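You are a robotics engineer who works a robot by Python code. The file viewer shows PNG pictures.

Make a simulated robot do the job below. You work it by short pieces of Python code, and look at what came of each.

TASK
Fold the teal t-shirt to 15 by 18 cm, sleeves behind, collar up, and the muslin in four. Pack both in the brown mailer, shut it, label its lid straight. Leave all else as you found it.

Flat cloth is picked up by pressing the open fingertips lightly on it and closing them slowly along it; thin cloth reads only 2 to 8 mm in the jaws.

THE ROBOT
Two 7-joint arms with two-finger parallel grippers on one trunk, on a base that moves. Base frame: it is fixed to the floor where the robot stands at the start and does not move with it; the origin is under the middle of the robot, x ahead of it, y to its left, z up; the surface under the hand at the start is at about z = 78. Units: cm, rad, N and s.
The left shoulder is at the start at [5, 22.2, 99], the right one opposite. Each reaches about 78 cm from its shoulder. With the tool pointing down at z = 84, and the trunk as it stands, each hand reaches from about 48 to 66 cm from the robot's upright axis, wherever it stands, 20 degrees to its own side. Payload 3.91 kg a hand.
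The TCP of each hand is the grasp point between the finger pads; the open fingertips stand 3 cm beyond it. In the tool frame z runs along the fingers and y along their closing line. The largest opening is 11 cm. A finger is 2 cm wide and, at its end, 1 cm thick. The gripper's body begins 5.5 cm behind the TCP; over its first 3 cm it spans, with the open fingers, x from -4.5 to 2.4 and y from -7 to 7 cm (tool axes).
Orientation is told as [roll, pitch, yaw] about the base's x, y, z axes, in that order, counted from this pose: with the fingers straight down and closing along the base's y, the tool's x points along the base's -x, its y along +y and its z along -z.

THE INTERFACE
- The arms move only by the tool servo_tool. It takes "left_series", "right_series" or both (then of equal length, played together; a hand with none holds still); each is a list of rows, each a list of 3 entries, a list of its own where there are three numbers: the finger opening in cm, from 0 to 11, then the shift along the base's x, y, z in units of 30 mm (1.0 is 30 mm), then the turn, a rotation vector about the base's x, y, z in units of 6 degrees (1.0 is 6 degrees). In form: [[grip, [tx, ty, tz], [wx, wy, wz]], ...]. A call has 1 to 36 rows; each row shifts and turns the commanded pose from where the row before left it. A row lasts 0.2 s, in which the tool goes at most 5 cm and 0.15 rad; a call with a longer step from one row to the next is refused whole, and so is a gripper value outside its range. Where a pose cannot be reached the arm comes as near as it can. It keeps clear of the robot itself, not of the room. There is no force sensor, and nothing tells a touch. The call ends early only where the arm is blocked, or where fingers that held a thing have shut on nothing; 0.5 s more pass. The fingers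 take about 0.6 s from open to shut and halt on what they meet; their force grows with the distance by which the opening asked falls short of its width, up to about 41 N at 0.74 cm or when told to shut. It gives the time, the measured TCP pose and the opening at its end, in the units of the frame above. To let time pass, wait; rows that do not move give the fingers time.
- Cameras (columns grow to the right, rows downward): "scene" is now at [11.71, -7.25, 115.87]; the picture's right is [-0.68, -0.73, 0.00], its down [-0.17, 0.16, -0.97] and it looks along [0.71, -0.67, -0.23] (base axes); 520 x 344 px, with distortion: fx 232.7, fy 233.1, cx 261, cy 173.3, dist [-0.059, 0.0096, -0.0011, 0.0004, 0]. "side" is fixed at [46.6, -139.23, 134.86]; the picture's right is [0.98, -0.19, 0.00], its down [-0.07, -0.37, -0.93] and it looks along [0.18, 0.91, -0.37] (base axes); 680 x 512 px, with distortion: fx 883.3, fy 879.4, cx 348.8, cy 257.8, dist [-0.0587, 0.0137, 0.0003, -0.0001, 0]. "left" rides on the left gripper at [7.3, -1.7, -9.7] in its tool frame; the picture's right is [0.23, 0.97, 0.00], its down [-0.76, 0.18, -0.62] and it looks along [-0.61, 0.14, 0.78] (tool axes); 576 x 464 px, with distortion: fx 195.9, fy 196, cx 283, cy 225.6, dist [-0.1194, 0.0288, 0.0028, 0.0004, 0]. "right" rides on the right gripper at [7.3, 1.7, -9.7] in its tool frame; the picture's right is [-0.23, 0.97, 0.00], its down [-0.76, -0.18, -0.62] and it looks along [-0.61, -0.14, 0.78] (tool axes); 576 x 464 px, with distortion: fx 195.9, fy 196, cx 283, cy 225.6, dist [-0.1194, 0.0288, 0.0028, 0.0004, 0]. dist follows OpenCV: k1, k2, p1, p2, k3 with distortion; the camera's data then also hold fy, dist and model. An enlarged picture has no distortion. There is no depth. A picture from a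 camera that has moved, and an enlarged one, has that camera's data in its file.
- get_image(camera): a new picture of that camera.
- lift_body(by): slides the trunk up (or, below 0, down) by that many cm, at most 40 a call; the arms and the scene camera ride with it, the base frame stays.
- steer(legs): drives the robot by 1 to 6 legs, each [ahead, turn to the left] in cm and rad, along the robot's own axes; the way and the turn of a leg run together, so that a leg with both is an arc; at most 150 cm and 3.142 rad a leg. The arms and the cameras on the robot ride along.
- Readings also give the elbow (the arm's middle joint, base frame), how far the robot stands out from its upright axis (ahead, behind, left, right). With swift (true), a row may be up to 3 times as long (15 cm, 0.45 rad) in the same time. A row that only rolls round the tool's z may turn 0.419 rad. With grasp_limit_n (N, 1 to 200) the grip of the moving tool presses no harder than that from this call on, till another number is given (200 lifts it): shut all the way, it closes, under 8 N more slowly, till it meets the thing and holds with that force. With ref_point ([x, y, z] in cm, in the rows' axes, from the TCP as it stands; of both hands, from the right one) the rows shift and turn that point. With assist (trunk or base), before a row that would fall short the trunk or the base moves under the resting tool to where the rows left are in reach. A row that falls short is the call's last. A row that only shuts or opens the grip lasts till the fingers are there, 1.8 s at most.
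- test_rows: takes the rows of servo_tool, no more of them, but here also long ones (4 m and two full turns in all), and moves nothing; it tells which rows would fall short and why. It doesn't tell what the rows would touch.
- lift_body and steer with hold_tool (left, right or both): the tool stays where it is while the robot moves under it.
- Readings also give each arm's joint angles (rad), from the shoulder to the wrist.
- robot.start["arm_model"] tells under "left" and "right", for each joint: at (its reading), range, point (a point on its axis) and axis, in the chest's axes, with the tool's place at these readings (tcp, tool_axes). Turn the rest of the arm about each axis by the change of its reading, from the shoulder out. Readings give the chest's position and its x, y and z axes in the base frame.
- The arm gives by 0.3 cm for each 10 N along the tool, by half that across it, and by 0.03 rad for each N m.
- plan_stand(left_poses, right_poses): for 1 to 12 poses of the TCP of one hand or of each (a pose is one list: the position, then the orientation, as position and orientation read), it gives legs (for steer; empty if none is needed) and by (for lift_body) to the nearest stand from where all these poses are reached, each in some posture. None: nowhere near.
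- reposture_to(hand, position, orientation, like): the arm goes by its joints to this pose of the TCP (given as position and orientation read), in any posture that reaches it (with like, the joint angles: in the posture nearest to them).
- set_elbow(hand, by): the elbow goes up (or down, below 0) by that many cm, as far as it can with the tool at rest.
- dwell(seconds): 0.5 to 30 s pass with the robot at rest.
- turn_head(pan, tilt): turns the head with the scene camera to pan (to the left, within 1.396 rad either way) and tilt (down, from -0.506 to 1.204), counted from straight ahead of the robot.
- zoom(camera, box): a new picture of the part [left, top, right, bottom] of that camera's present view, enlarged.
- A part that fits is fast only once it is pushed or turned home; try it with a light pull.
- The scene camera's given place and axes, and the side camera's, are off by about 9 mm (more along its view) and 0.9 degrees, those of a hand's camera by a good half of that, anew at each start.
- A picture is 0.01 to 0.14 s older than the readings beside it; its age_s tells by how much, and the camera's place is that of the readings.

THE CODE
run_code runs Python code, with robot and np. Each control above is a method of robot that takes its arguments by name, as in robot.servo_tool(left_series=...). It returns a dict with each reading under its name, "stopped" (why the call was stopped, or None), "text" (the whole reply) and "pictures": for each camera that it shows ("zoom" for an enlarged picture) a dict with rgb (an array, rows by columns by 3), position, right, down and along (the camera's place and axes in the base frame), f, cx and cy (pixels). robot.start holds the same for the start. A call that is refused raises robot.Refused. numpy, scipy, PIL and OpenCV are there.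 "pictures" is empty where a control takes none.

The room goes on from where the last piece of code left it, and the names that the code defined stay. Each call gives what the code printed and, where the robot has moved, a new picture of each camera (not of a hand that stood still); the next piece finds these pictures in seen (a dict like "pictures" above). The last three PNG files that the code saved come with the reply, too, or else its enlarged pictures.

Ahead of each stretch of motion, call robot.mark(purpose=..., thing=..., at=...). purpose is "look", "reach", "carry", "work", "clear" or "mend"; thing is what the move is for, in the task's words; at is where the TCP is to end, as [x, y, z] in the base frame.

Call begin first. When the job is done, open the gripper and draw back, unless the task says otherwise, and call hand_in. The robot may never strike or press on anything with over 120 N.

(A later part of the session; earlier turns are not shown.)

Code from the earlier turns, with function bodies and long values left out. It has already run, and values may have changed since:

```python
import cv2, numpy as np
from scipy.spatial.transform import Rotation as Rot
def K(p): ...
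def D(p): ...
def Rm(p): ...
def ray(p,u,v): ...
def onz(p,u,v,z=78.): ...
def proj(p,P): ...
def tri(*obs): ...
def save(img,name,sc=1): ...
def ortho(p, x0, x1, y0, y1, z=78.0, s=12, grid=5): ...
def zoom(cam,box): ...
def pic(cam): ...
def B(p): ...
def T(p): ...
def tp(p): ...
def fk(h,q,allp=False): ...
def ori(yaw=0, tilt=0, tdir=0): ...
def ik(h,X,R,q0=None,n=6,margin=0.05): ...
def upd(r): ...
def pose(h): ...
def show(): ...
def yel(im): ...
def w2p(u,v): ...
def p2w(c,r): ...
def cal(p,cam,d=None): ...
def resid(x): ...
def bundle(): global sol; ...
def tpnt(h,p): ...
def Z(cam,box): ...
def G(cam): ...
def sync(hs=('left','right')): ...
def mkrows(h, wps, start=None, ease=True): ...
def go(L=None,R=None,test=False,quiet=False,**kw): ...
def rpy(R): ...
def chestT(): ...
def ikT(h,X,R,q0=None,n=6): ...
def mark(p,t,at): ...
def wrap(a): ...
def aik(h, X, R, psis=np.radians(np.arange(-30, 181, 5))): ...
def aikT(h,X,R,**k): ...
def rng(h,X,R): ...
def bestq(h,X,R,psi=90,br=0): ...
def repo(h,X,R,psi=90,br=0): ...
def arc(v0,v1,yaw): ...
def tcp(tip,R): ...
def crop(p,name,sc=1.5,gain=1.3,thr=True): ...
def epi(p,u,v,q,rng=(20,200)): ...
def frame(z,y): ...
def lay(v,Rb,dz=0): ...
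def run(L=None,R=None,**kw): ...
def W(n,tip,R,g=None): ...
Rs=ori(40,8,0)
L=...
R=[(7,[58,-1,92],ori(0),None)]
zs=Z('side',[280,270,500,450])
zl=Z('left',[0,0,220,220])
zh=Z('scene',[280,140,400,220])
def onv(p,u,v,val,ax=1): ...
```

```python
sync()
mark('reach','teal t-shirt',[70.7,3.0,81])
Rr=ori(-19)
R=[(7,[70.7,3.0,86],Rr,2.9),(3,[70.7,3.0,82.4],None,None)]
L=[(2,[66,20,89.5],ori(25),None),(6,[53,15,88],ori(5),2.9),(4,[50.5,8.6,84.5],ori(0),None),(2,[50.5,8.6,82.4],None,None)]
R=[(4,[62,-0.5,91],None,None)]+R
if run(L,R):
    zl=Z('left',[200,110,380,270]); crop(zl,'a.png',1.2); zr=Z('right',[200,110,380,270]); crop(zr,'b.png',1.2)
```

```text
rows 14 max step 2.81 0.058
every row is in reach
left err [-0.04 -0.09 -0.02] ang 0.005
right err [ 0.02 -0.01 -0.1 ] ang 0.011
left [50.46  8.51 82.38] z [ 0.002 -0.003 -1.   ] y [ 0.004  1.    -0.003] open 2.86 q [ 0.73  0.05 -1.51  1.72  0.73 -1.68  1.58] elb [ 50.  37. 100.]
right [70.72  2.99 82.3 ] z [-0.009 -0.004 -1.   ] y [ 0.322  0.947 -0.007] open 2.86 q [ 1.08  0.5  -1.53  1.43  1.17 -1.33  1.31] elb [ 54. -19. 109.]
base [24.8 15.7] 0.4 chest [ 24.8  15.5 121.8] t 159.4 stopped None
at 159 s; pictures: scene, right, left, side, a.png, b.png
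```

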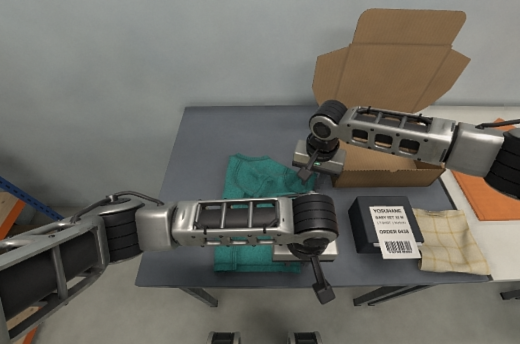

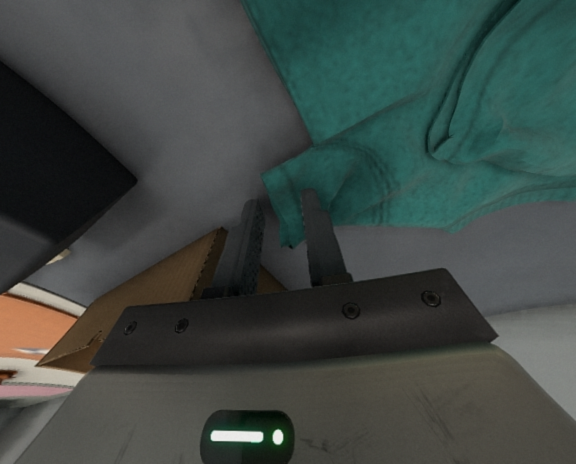

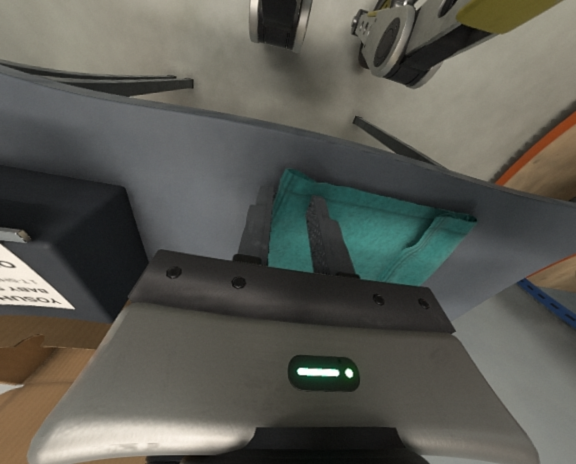

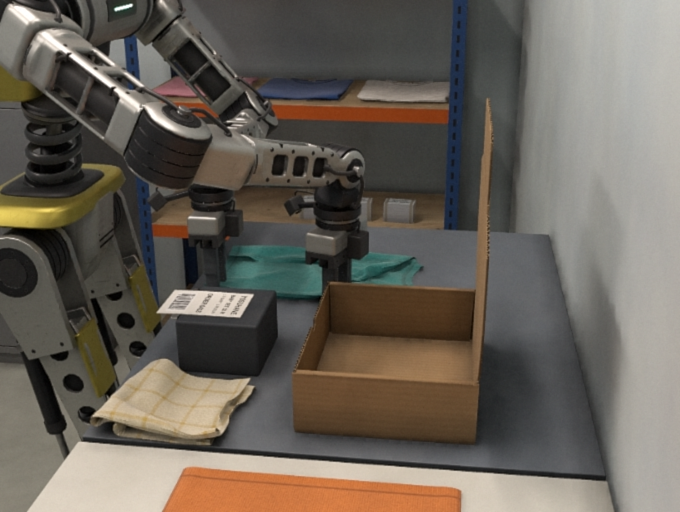

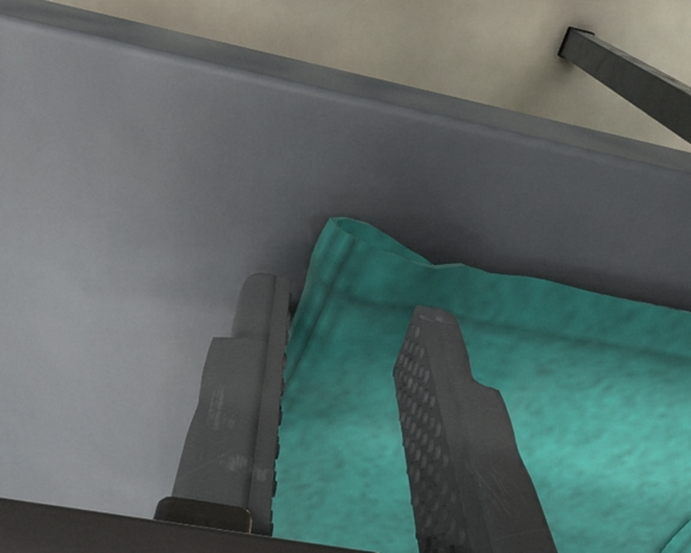

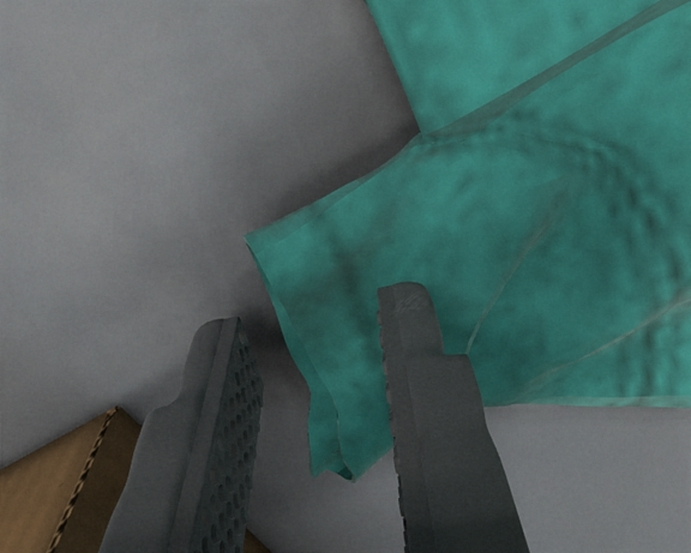

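```python
yr=Rr[:,1]
pl=np.array([50.5,8.4,81.05]); pr=np.array([70.8,3.2,81.15])
go(L=[(2,pl+[0,0,.6],None,None),(2,pl,None,None)],R=[(2,pr+[0,0,.6],None,None),(2,pr,None,None)])
go(L=[(6,pl+[0,1.05,0],None,0.6),(1,None,None,0)],R=[(6,pr+yr*1.05,None,0.6),(1,None,None,0)])
zl=Z('left',[200,110,380,270]); crop(zl,'a.png',1.1); zr=Z('right',[200,110,380,270]); crop(zr,'b.png',1.1)
```

```text
left err [-0.07 -0.07  0.21] ang 0.007
right err [0.08 0.03 0.29] ang 0.006
left [50.43  8.33 81.26] z [ 0.004 -0.003 -1.   ] y [ 0.005  1.    -0.003] open 2.86 q [ 0.71  0.04 -1.52  1.68  0.71 -1.65  1.57] elb [49. 37. 99.]
right [70.88  3.23 81.44] z [-0.005 -0.002 -1.   ] y [ 0.322  0.947 -0.003] open 2.84 q [ 1.07  0.48 -1.53  1.4   1.16 -1.31  1.3 ] elb [ 54. -19. 109.]
base [24.8 15.7] 0.4 chest [ 24.7  15.5 121.9] t 160.4 stopped None
left err [-0.06 -0.1   0.22] ang 0.007
right err [0.06 0.05 0.29] ang 0.004
left [50.44  9.35 81.27] z [-0.002 -0.005 -1.   ] y [ 0.004  1.    -0.005] open 0.3 q [ 0.72  0.08 -1.53  1.72  0.73 -1.64  1.58] elb [ 49.  38. 100.]
right [71.2   4.24 81.44] z [ 0.003  0.002 -1.   ] y [0.328 0.945 0.003] open 0.28 q [ 1.07  0.45 -1.53  1.38  1.15 -1.31  1.31] elb [ 54. -18. 109.]
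base [24.8 15.7] 0.4 chest [ 24.7  15.5 121.9] t 162.6 stopped None
at 163 s; pictures: scene, right, left, side, a.png, b.png
```

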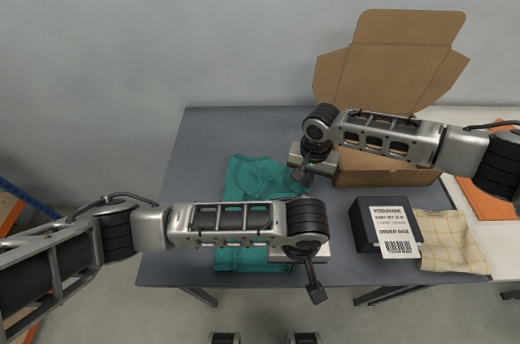

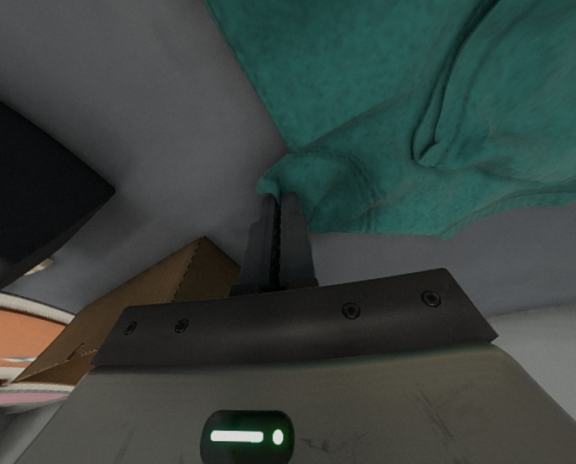

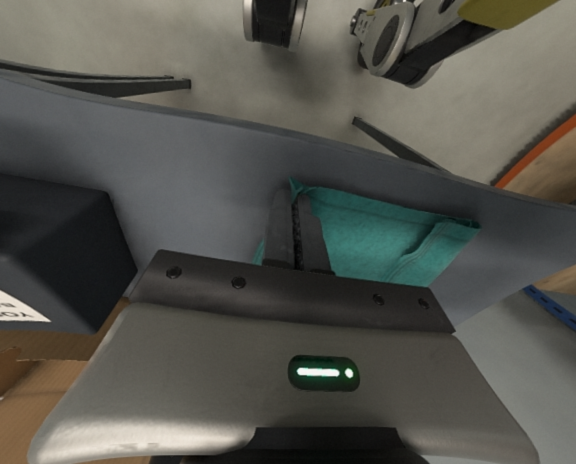

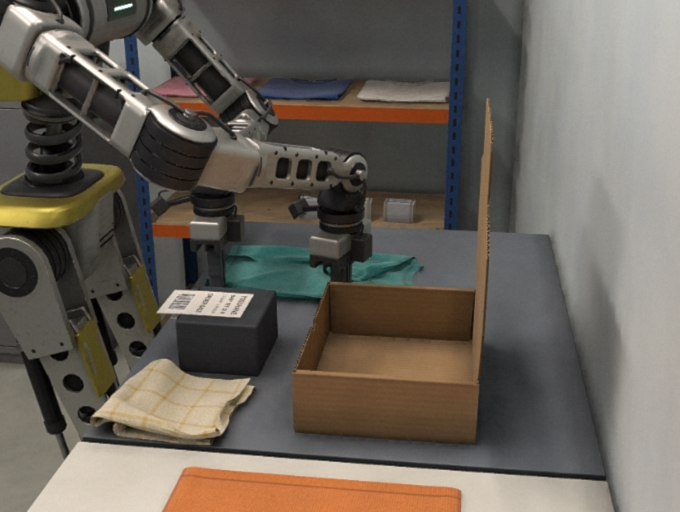

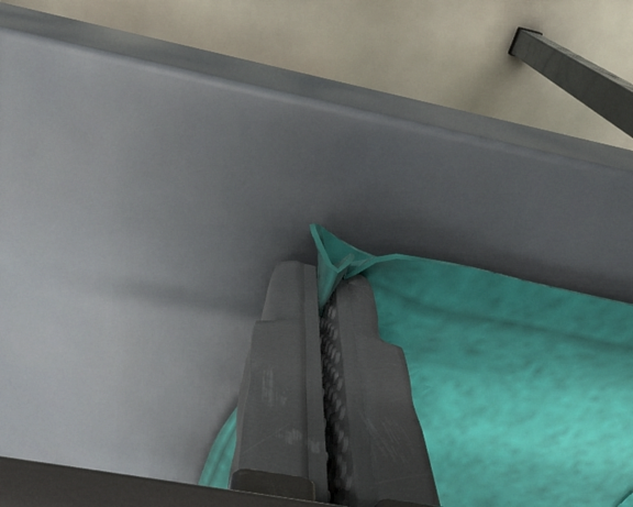

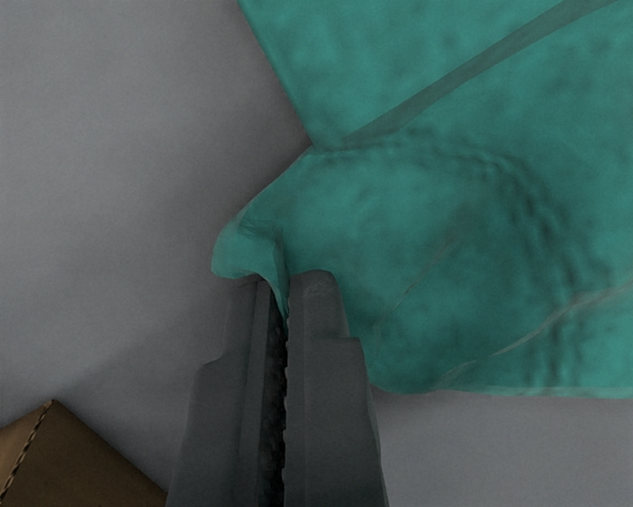

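```python
mark('work','teal t-shirt',[70,17,83])
R=[W(5,[70.8,5.8,82.6],ori(-12,8,20)),W(5,[70.3,10.5,85],ori(0,12,0)),W(5,[70.1,14.8,83.6],ori(12,14,-45)),W(5,[70.0,17.3,80.9],ori(19,18,-70))]
L=[W(5,[50.5,10.0,80.2],ori(0,8,-90)),W(5,[50.5,11.7,81.0],ori(0,20,-90)),W(5,[50.5,13.3,80.6],ori(0,32,-90)),W(5,[50.5,14.3,79.7],ori(0,40,-90))]
if run(L,R):
    zb=Z('side',[190,200,430,320]); crop(zb,'c.png',1.5)
    za=Z('scene',[150,130,340,290]); save(np.hstack([ortho(za,43,88,-2,36,z=78.7,s=15),ortho(G('right'),43,88,-2,36,z=78.7,s=15)]),'a.png')
```

```text
rows 20 max step 1.24 0.057
every row is in reach
left err [ 0.02 -0.03 -0.04] ang 0.004
right err [-0.01  0.03 -0.  ] ang 0.004
left [50.52 16.19 81.96] z [ 0.001 -0.643 -0.766] y [ 0.003  0.766 -0.643] open 0.3 q [ 0.5   0.7  -1.36  2.04  0.88 -0.8   1.18] elb [ 42.  55. 101.]
right [69.68 18.2  83.75] z [ 0.106 -0.294 -0.95 ] y [-0.307  0.899 -0.313] open 0.28 q [ 1.18 -0.1  -1.73  1.06  1.08 -1.54  0.94] elb [ 57.  -2. 110.]
base [24.8 15.7] 0.4 chest [ 24.8  15.5 121.9] t 167.2 stopped None
at 167 s; pictures: scene, right, left, side, c.png, a.png
```

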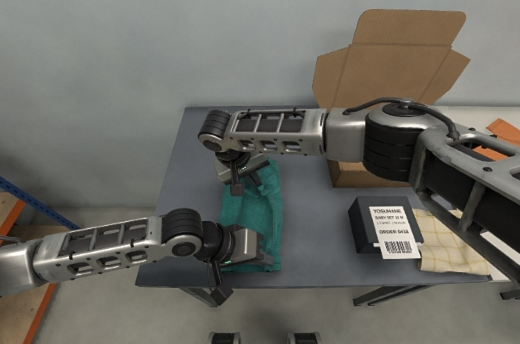

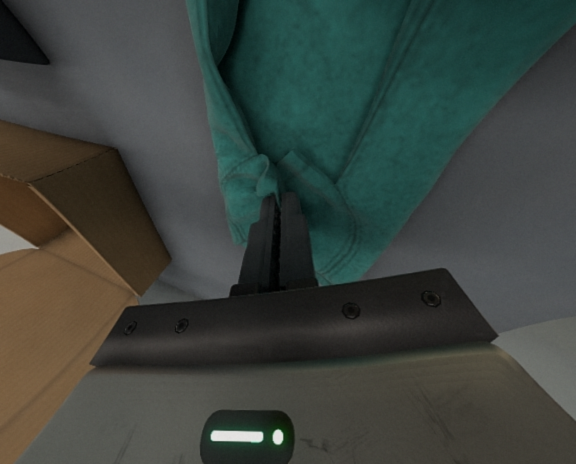

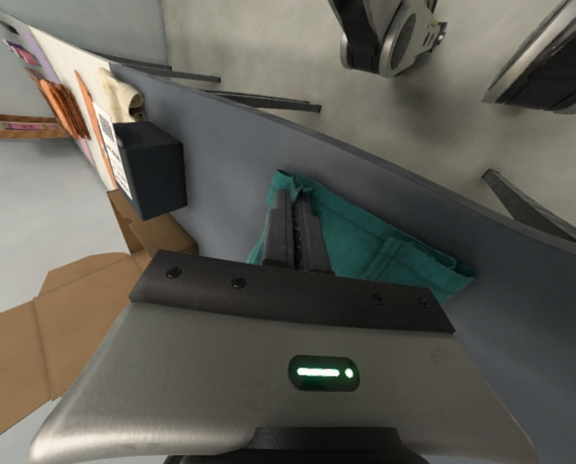

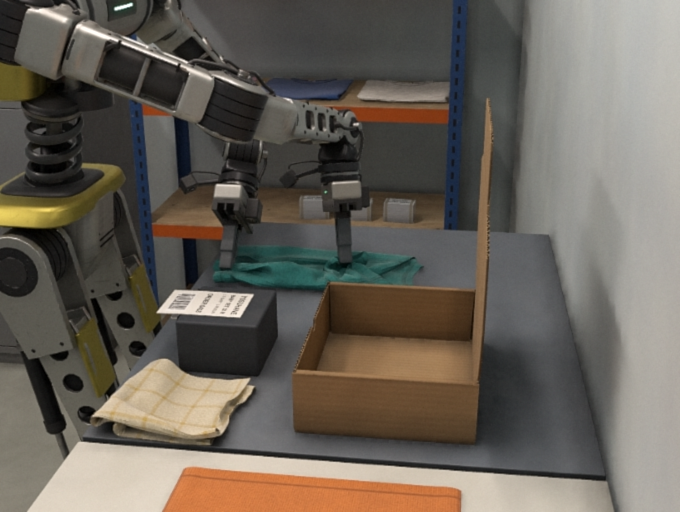

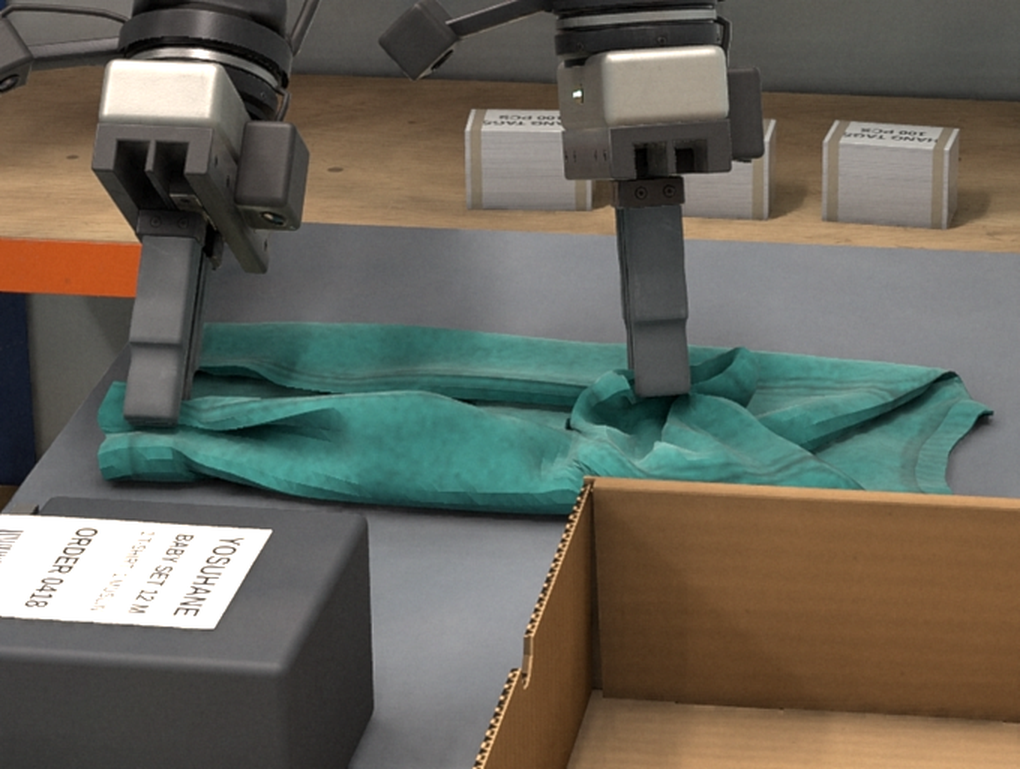

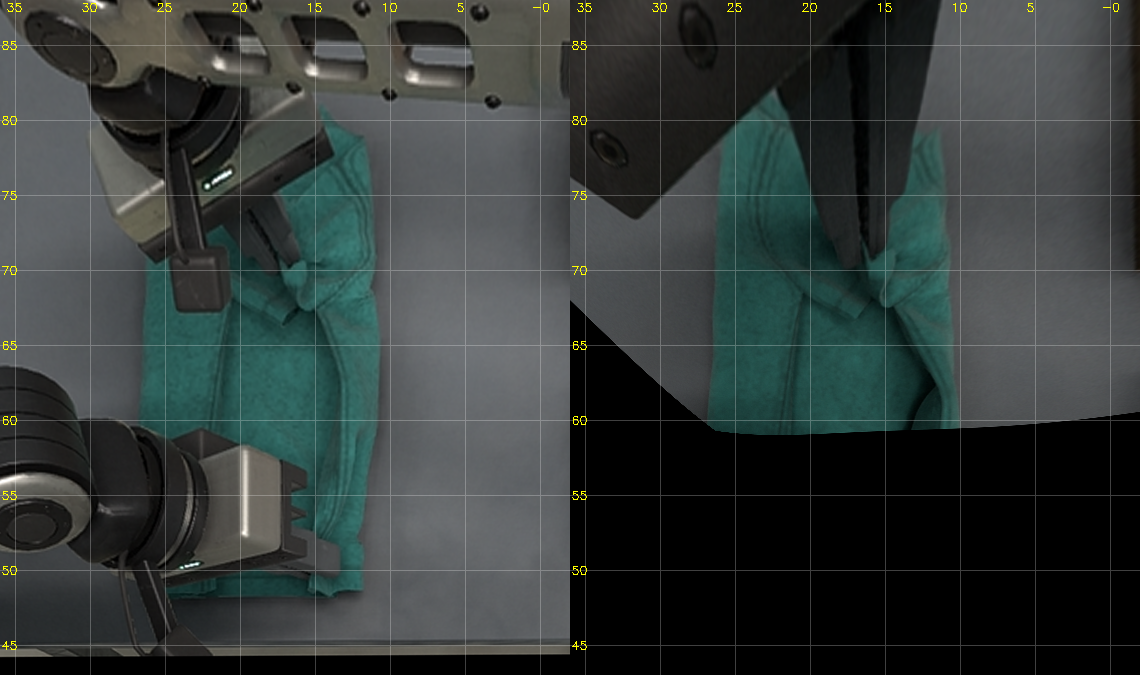

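```python
R=[W(5,[70.6,19.0,80.2],ori(19,20,-70))]
L=[W(5,[50.2,15.2,79.5],ori(0,42,-90))]
if run(L,R):
    zb=Z('side',[190,200,430,320]); crop(zb,'c.png',1.5)
    za=Z('scene',[150,130,340,290]); save(np.hstack([ortho(za,43,88,-2,36,z=78.7,s=15),ortho(G('right'),43,88,-2,36,z=78.7,s=15)]),'a.png')
```

```text
rows 5 max step 0.4 0.007
every row is in reach
left err [-0.01 -0.05  0.04] ang 0.004
right err [ 0.02  0.04 -0.06] ang 0.006
left [50.19 17.16 81.77] z [ 0.002 -0.667 -0.745] y [ 0.002  0.745 -0.667] open 0.3 q [ 0.51  0.74 -1.39  2.04  0.91 -0.73  1.15] elb [ 41.  57. 102.]
right [70.27 20.   82.96] z [ 0.111 -0.321 -0.94 ] y [-0.307  0.889 -0.34 ] open 0.28 q [ 1.16 -0.21 -1.74  0.89  1.07 -1.53  0.89] elb [ 56.   2. 110.]
base [24.8 15.7] 0.4 chest [ 24.8  15.6 121.9] t 168.5 stopped None
at 169 s; pictures: scene, right, left, side, c.png, a.png
```

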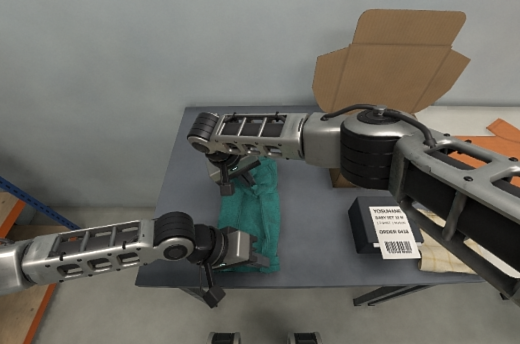

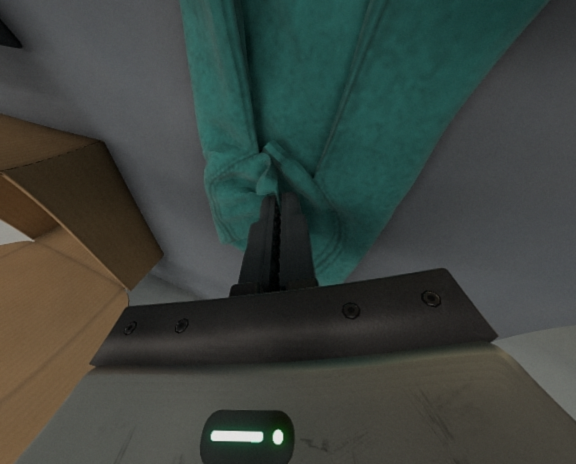

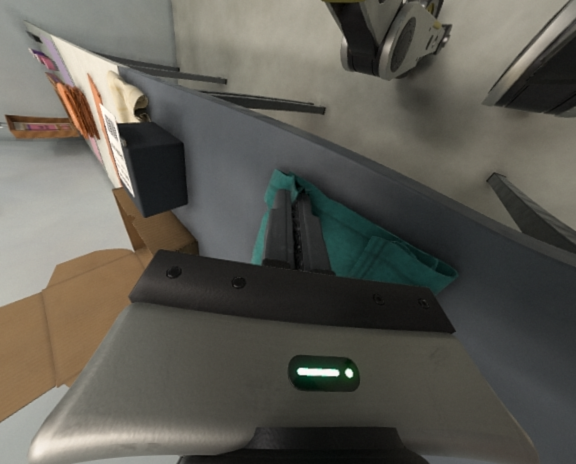

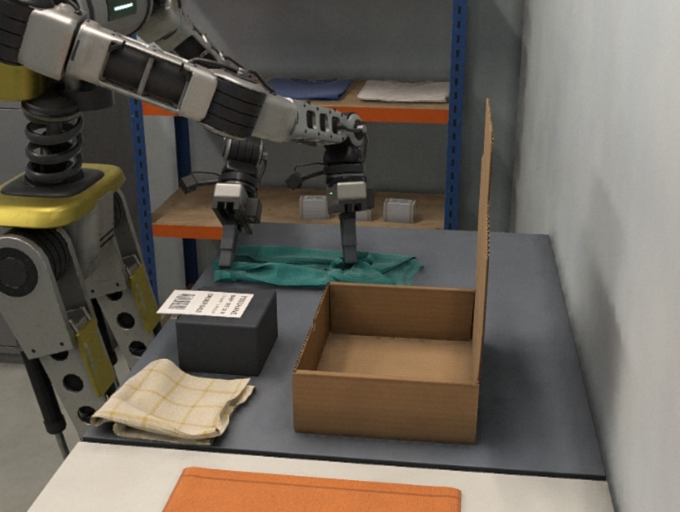

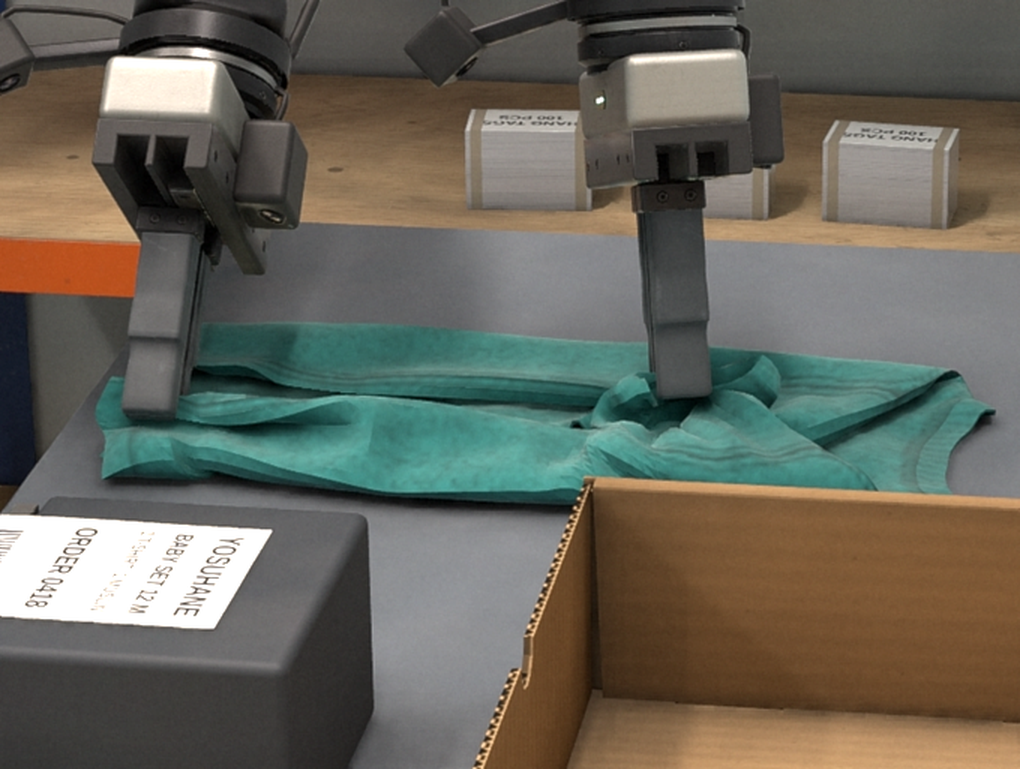

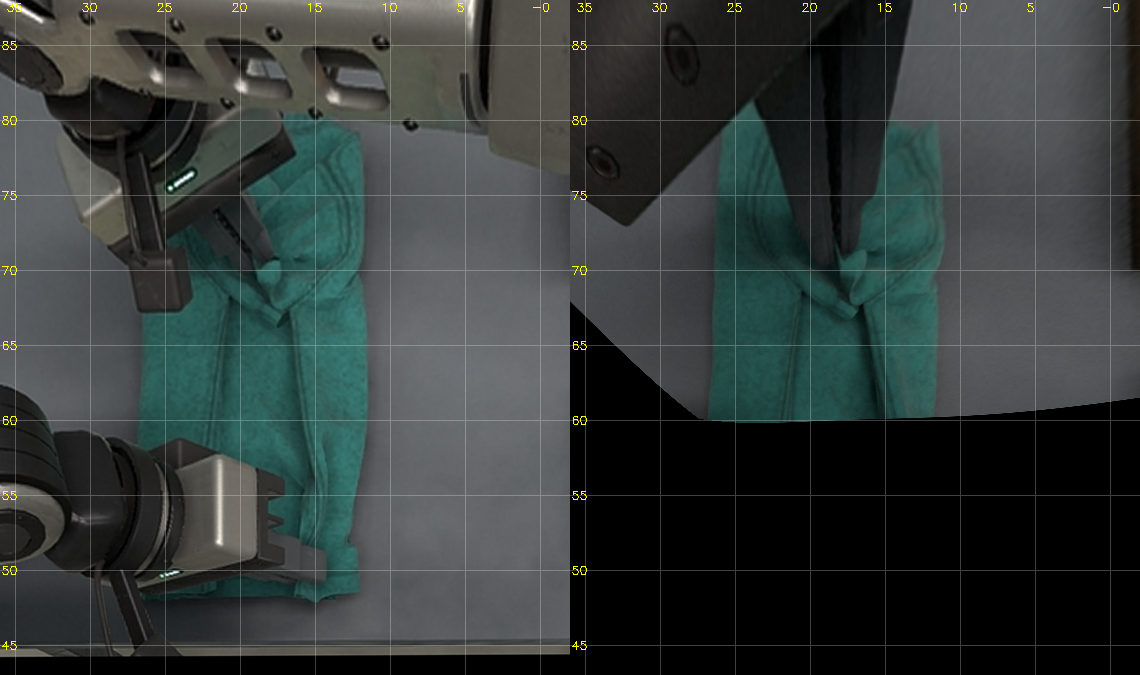

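```python
mark('clear','teal t-shirt',[68,12,90])
R=[W(3,[70.6,19.6,80.3],ori(19,10,-70),2.6),W(4,[69.6,22.3,80.0],ori(19,5,-20)),W(4,[69.5,21.5,85],ori(15)),W(5,[68,6,89],ori(30))]
L=[W(4,[50.4,16.1,79.5],ori(0,8,-90),2.6),W(3,[50.6,17.4,79.3],ori(0,0,90)),W(4,[52,20,85],ori(0)),W(5,[58,34,89],ori(-20))]
if run(L,R):
    zb=Z('side',[190,200,430,320]); crop(zb,'c.png',1.5)
    za=Z('scene',[170,140,330,285]); save(ortho(za,43,88,2,36,z=78.7,s=20),'a.png')
```

```text
rows 16 max step 4.62 0.148
every row is in reach
left err [-0.04 -0.04  0.06] ang 0.007
right err [0.03 0.01 0.01] ang 0.004
left [57.96 33.96 92.06] z [-0.003 -0.003 -1.   ] y [ 0.347  0.938 -0.004] open 2.6 q [ 0.92  0.9  -1.24  2.18  1.14 -1.62  0.84] elb [ 46.  60. 110.]
right [68.03  6.01 92.01] z [ 0.004  0.    -1.   ] y [-0.5    0.866 -0.002] open 2.57 q [ 1.26  0.53 -1.52  1.71  1.28 -1.49  0.66] elb [ 55. -20. 114.]
base [24.8 15.7] 0.4 chest [ 24.8  15.6 121.9] t 172.4 stopped None
at 172 s; pictures: scene, right, left, side, c.png, a.png
```

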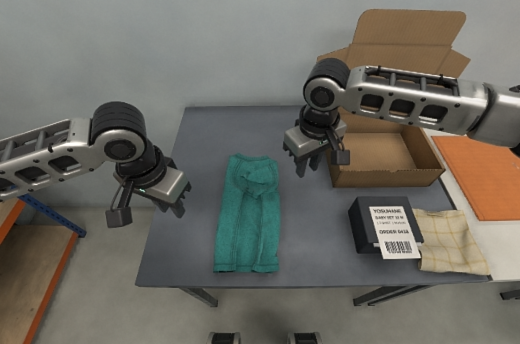

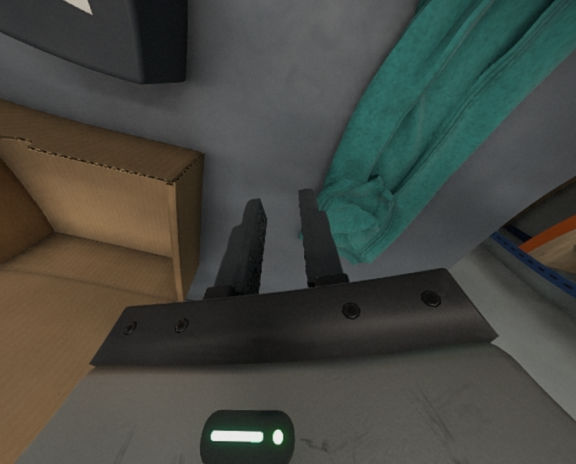

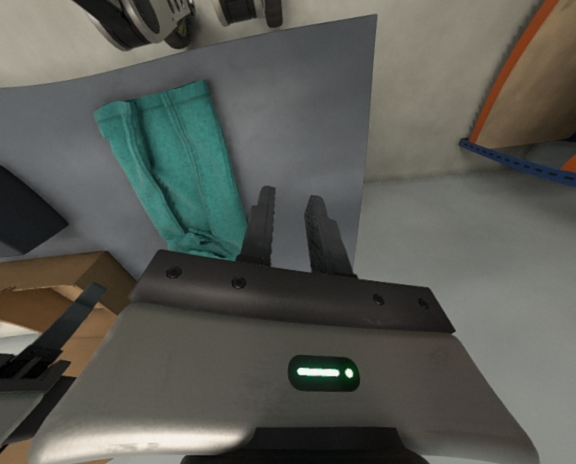

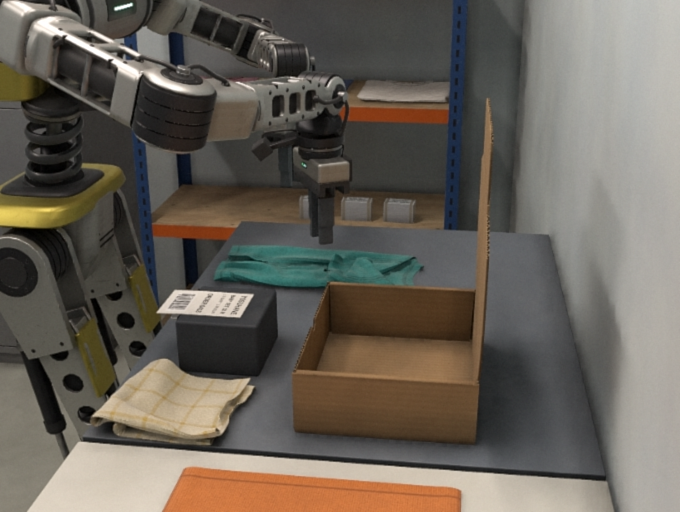

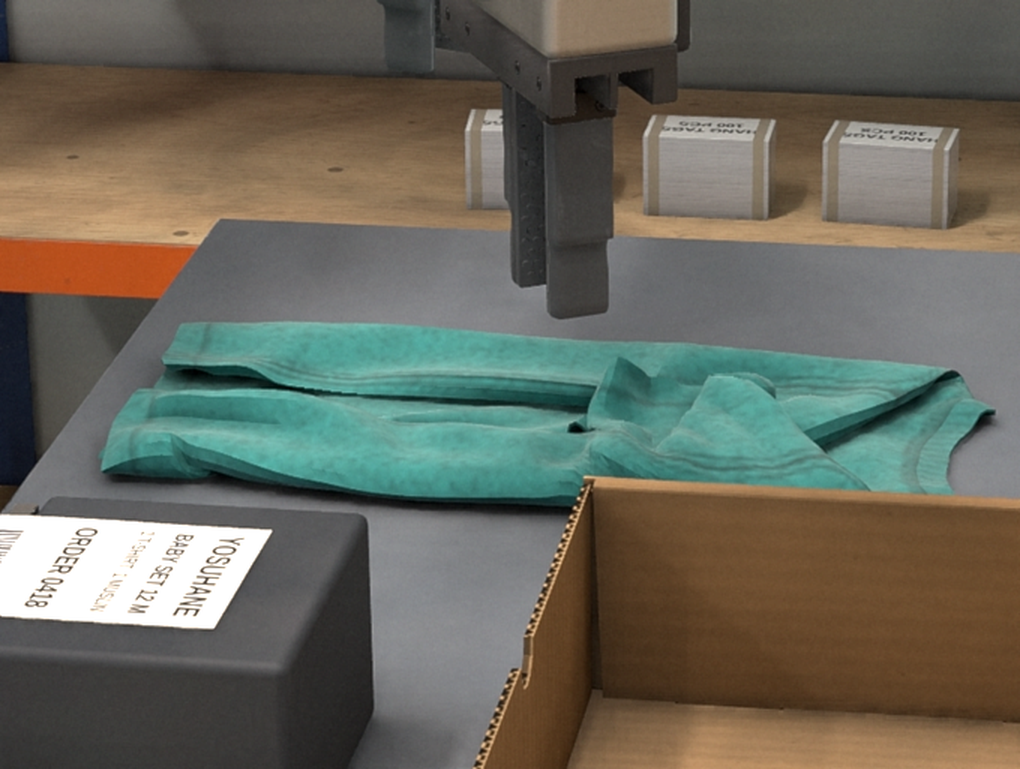

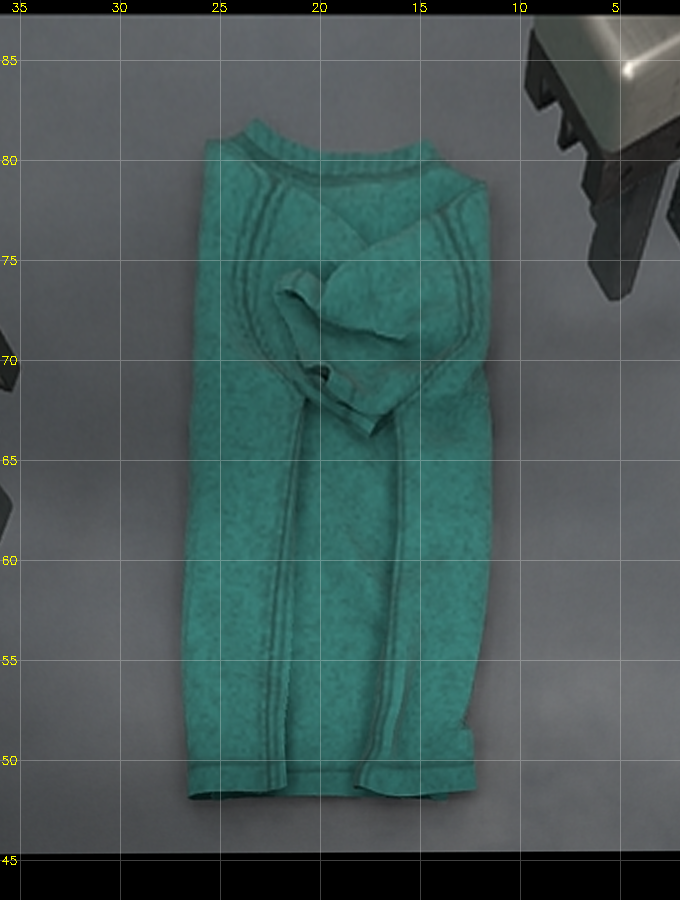

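```python
sync()
mark('reach','teal t-shirt',[80,25.3,81])
Rl=ori(-90,17,-90); Rr=ori(90,17,90)
L=[W(9,[78.5,25.5,85],Rl,3.5),W(3,[80.0,24.2,80.3],Rl)]
R=[W(9,[77,11.5,85],Rr,4.3),W(3,[78.2,13.1,80.3],Rr)]
if run(L,R):
    zl=Z('left',[190,100,400,270]); crop(zl,'a.png',1.3); zr=Z('right',[170,100,380,270]); crop(zr,'b.png',1.3)
```

```text
rows 12 max step 3.66 0.139
every row is in reach
left err [-0.06 -0.05 -0.09] ang 0.003
right err [-0.04 -0.05 -0.04] ang 0.005
left [79.94 25.03 83.08] z [ 0.003 -0.294 -0.956] y [1.    0.003 0.002] open 3.5 q [ 1.05  0.27 -1.25  0.87  1.35 -1.22 -1.08] elb [ 55.  44. 108.]
right [78.16 12.17 83.13] z [-0.     0.288 -0.958] y [-1. -0.  0.] open 4.37 q [ 1.12  0.21 -1.46  0.93  1.44 -1.13 -0.9 ] elb [ 57. -11. 109.]
base [24.8 15.7] 0.4 chest [ 24.8  15.5 121.9] t 175.3 stopped None
at 175 s; pictures: scene, right, left, side, a.png, b.png
```

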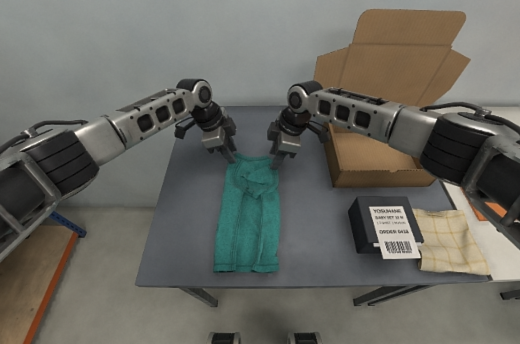

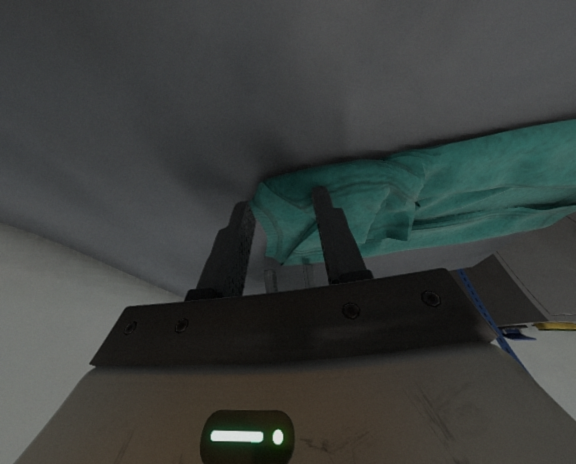

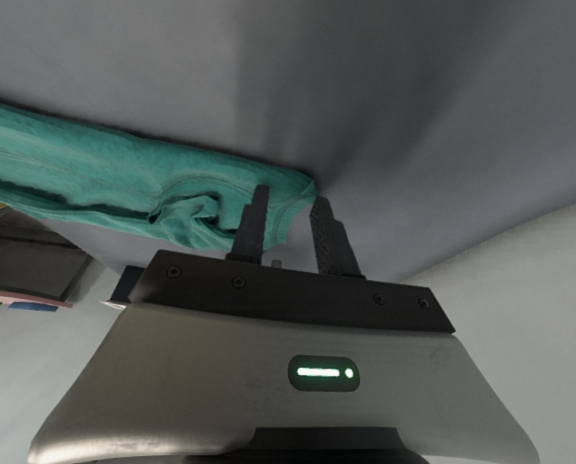

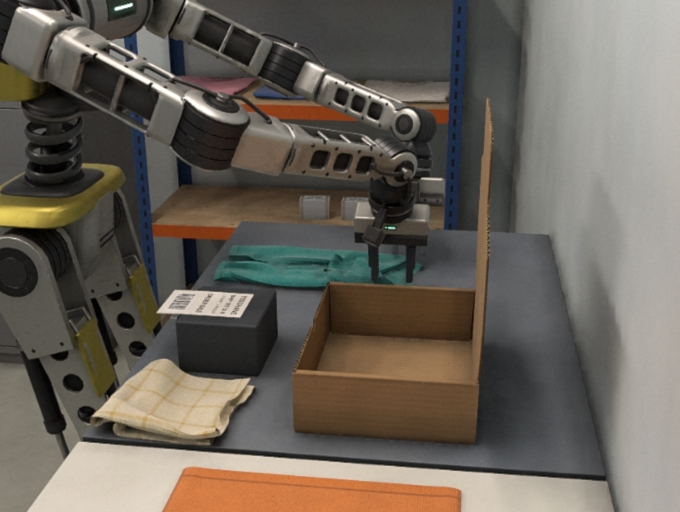

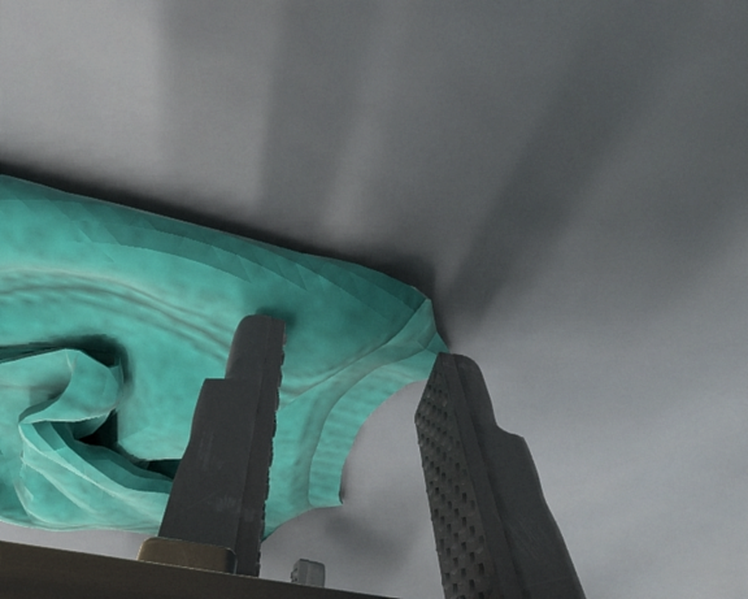

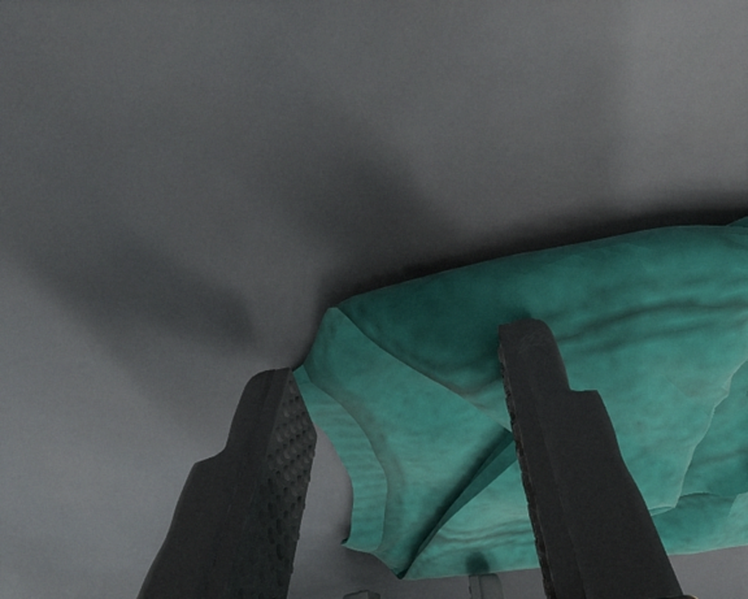

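```python
pl=np.array([80.2,24.4,78.4]); pr=np.array([78.3,13.0,78.4])
go(L=[W(3,pl+[0,0,.7],Rl),W(2,pl,Rl)],R=[W(3,pr+[0,0,.7],Rr),W(2,pr,Rr)])
go(L=[W(7,pl+[-1.3,0,0],Rl,0.7),(1,None,None,0)],R=[W(7,pr+[-1.7,0,0],Rr,0.7),(1,None,None,0)])
zl=Z('left',[190,100,400,270]); crop(zl,'a.png',1.2); zr=Z('right',[170,100,380,270]); crop(zr,'b.png',1.2); za=Z('scene',[205,135,305,205]); crop(za,'c.png',1.6)
```

```text
left err [-0.01 -0.07  0.24] ang 0.003
right err [-0.04 -0.01  0.24] ang 0.005
left [80.19 25.21 81.51] z [ 0.003 -0.294 -0.956] y [1.    0.003 0.002] open 3.5 q [ 1.03  0.23 -1.25  0.78  1.35 -1.19 -1.14] elb [ 55.  43. 108.]
right [78.26 12.11 81.51] z [ 0.002  0.288 -0.958] y [-1.     0.    -0.002] open 4.37 q [ 1.09  0.18 -1.46  0.86  1.44 -1.1  -0.95] elb [ 56. -10. 108.]
base [24.8 15.7] 0.4 chest [ 24.7  15.5 121.9] t 176.5 stopped None
left err [ 0.04 -0.1   0.26] ang 0.006
right err [0.06 0.09 0.28] ang 0.006
left [78.94 25.17 81.53] z [ 0.004 -0.294 -0.956] y [1.    0.005 0.003] open 0.24 q [ 1.01  0.29 -1.25  0.9   1.33 -1.19 -1.07] elb [ 55.  45. 107.]
right [76.66 12.21 81.55] z [ 0.004  0.289 -0.957] y [-1.    -0.002 -0.005] open 0.3 q [ 1.1   0.24 -1.52  0.99  1.44 -1.07 -0.86] elb [ 56. -12. 109.]
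base [24.8 15.7] 0.4 chest [ 24.7  15.5 121.8] t 178.8 stopped None
at 179 s; pictures: scene, right, left, side, a.png, b.png, c.png
```

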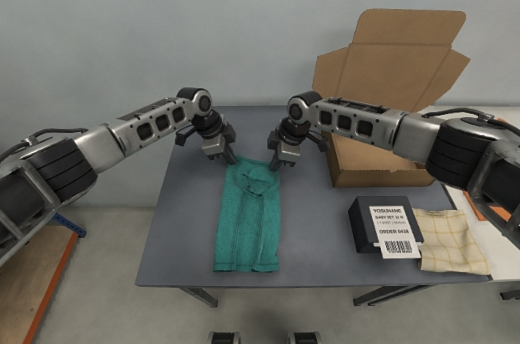

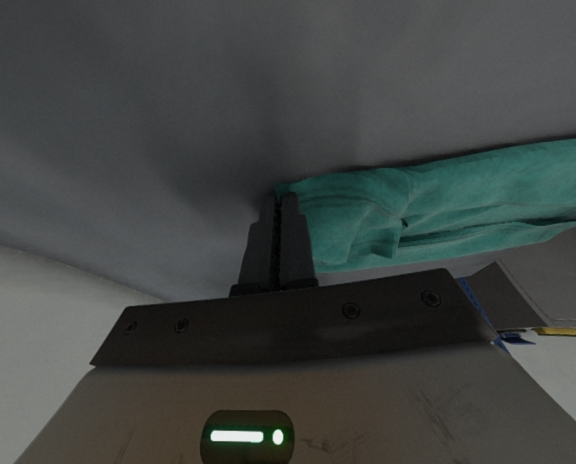

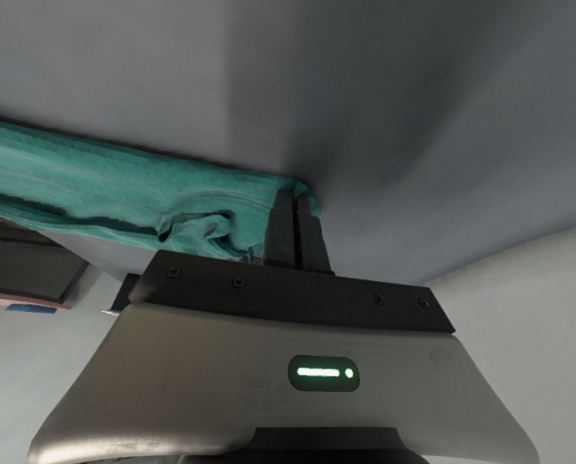

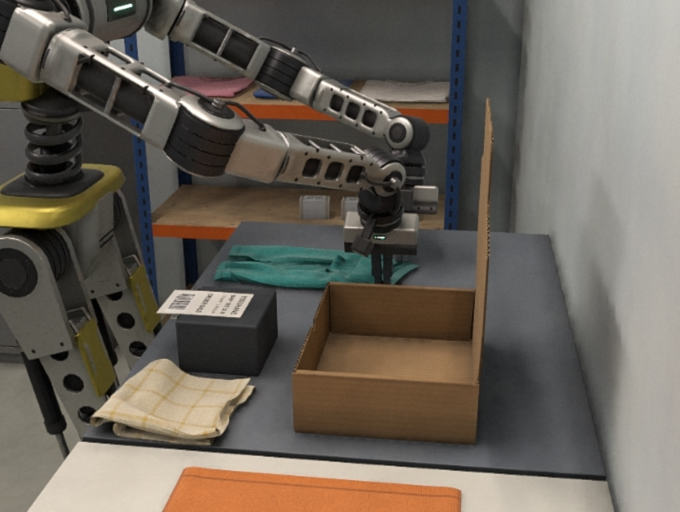

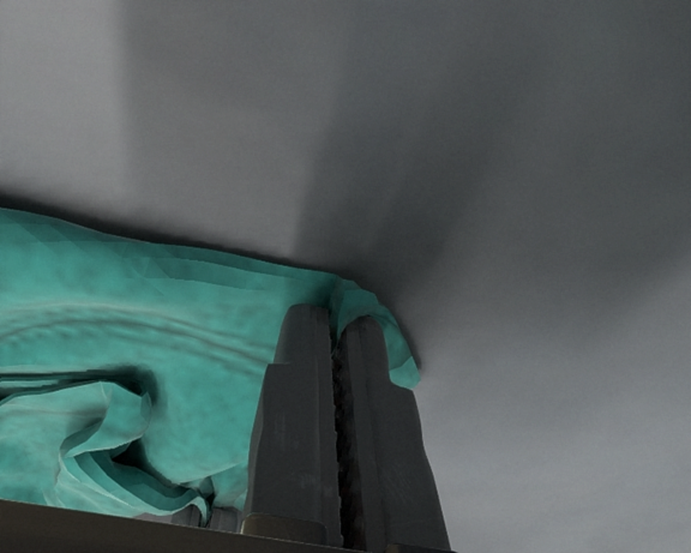

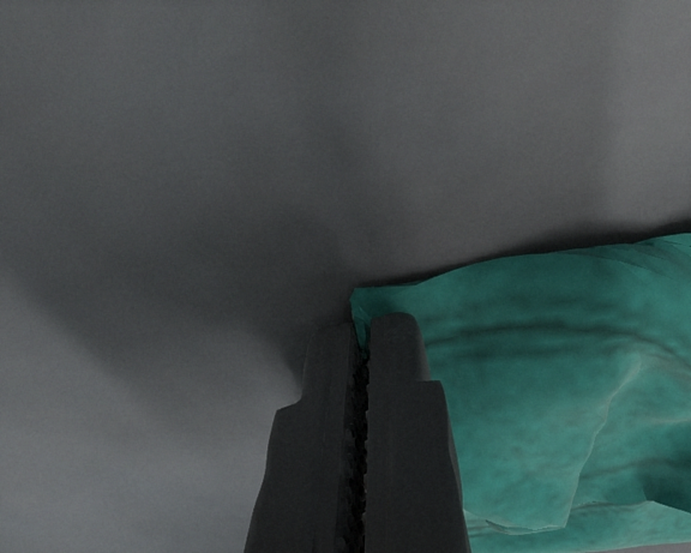

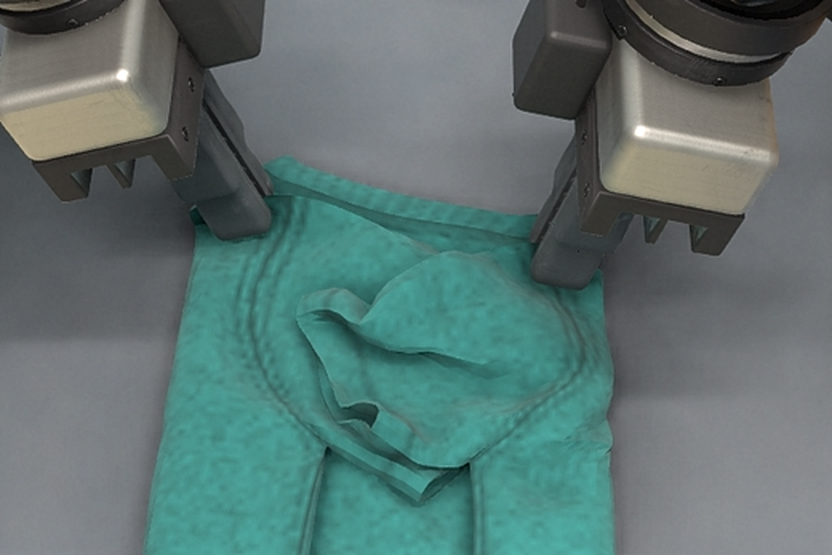

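```python
def lean(h,t,l=17):
    Rb=ori(-90,l,-90) if h=='left' else ori(90,l,90)
    return Rot.from_rotvec([0,-np.radians(t),0]).as_matrix()@Rb
mark('work','teal t-shirt',[52,25.5,83])
L=[W(3,[79.7,24.5,80],lean('left',4)),W(6,[82.3,24.7,81.8],lean('left',12))]
R=[W(3,[77.4,13.0,80],lean('right',4)),W(6,[80.0,13.2,81.8],lean('right',12))]
if run(L,R):
    zl=Z('left',[150,80,400,270]); crop(zl,'a.png',1.3,1.5); zb=Z('side',[300,200,460,300]); crop(zb,'b.png',1.4); za=Z('scene',[190,125,320,285]); crop(za,'c.png',1.6)
```

```text
rows 9 max step 0.62 0.023
every row is in reach
left err [ 0.03 -0.05 -0.06] ang 0.007
right err [ 0.01 -0.01 -0.03] ang 0.007
left [81.73 25.52 84.55] z [ 0.203 -0.297 -0.933] y [0.977 0.003 0.212] open 0.24 q [ 1.04  0.37 -1.28  1.06  1.23 -1.06 -0.99] elb [ 54.  47. 108.]
right [79.41 12.32 84.58] z [ 0.197  0.287 -0.938] y [-0.979 -0.001 -0.206] open 0.3 q [ 1.15  0.3  -1.53  1.13  1.27 -0.97 -0.74] elb [ 56. -13. 110.]
base [24.8 15.7] 0.4 chest [ 24.8  15.5 121.9] t 181.1 stopped None
at 181 s; pictures: scene, right, left, side, a.png, b.png, c.png
```

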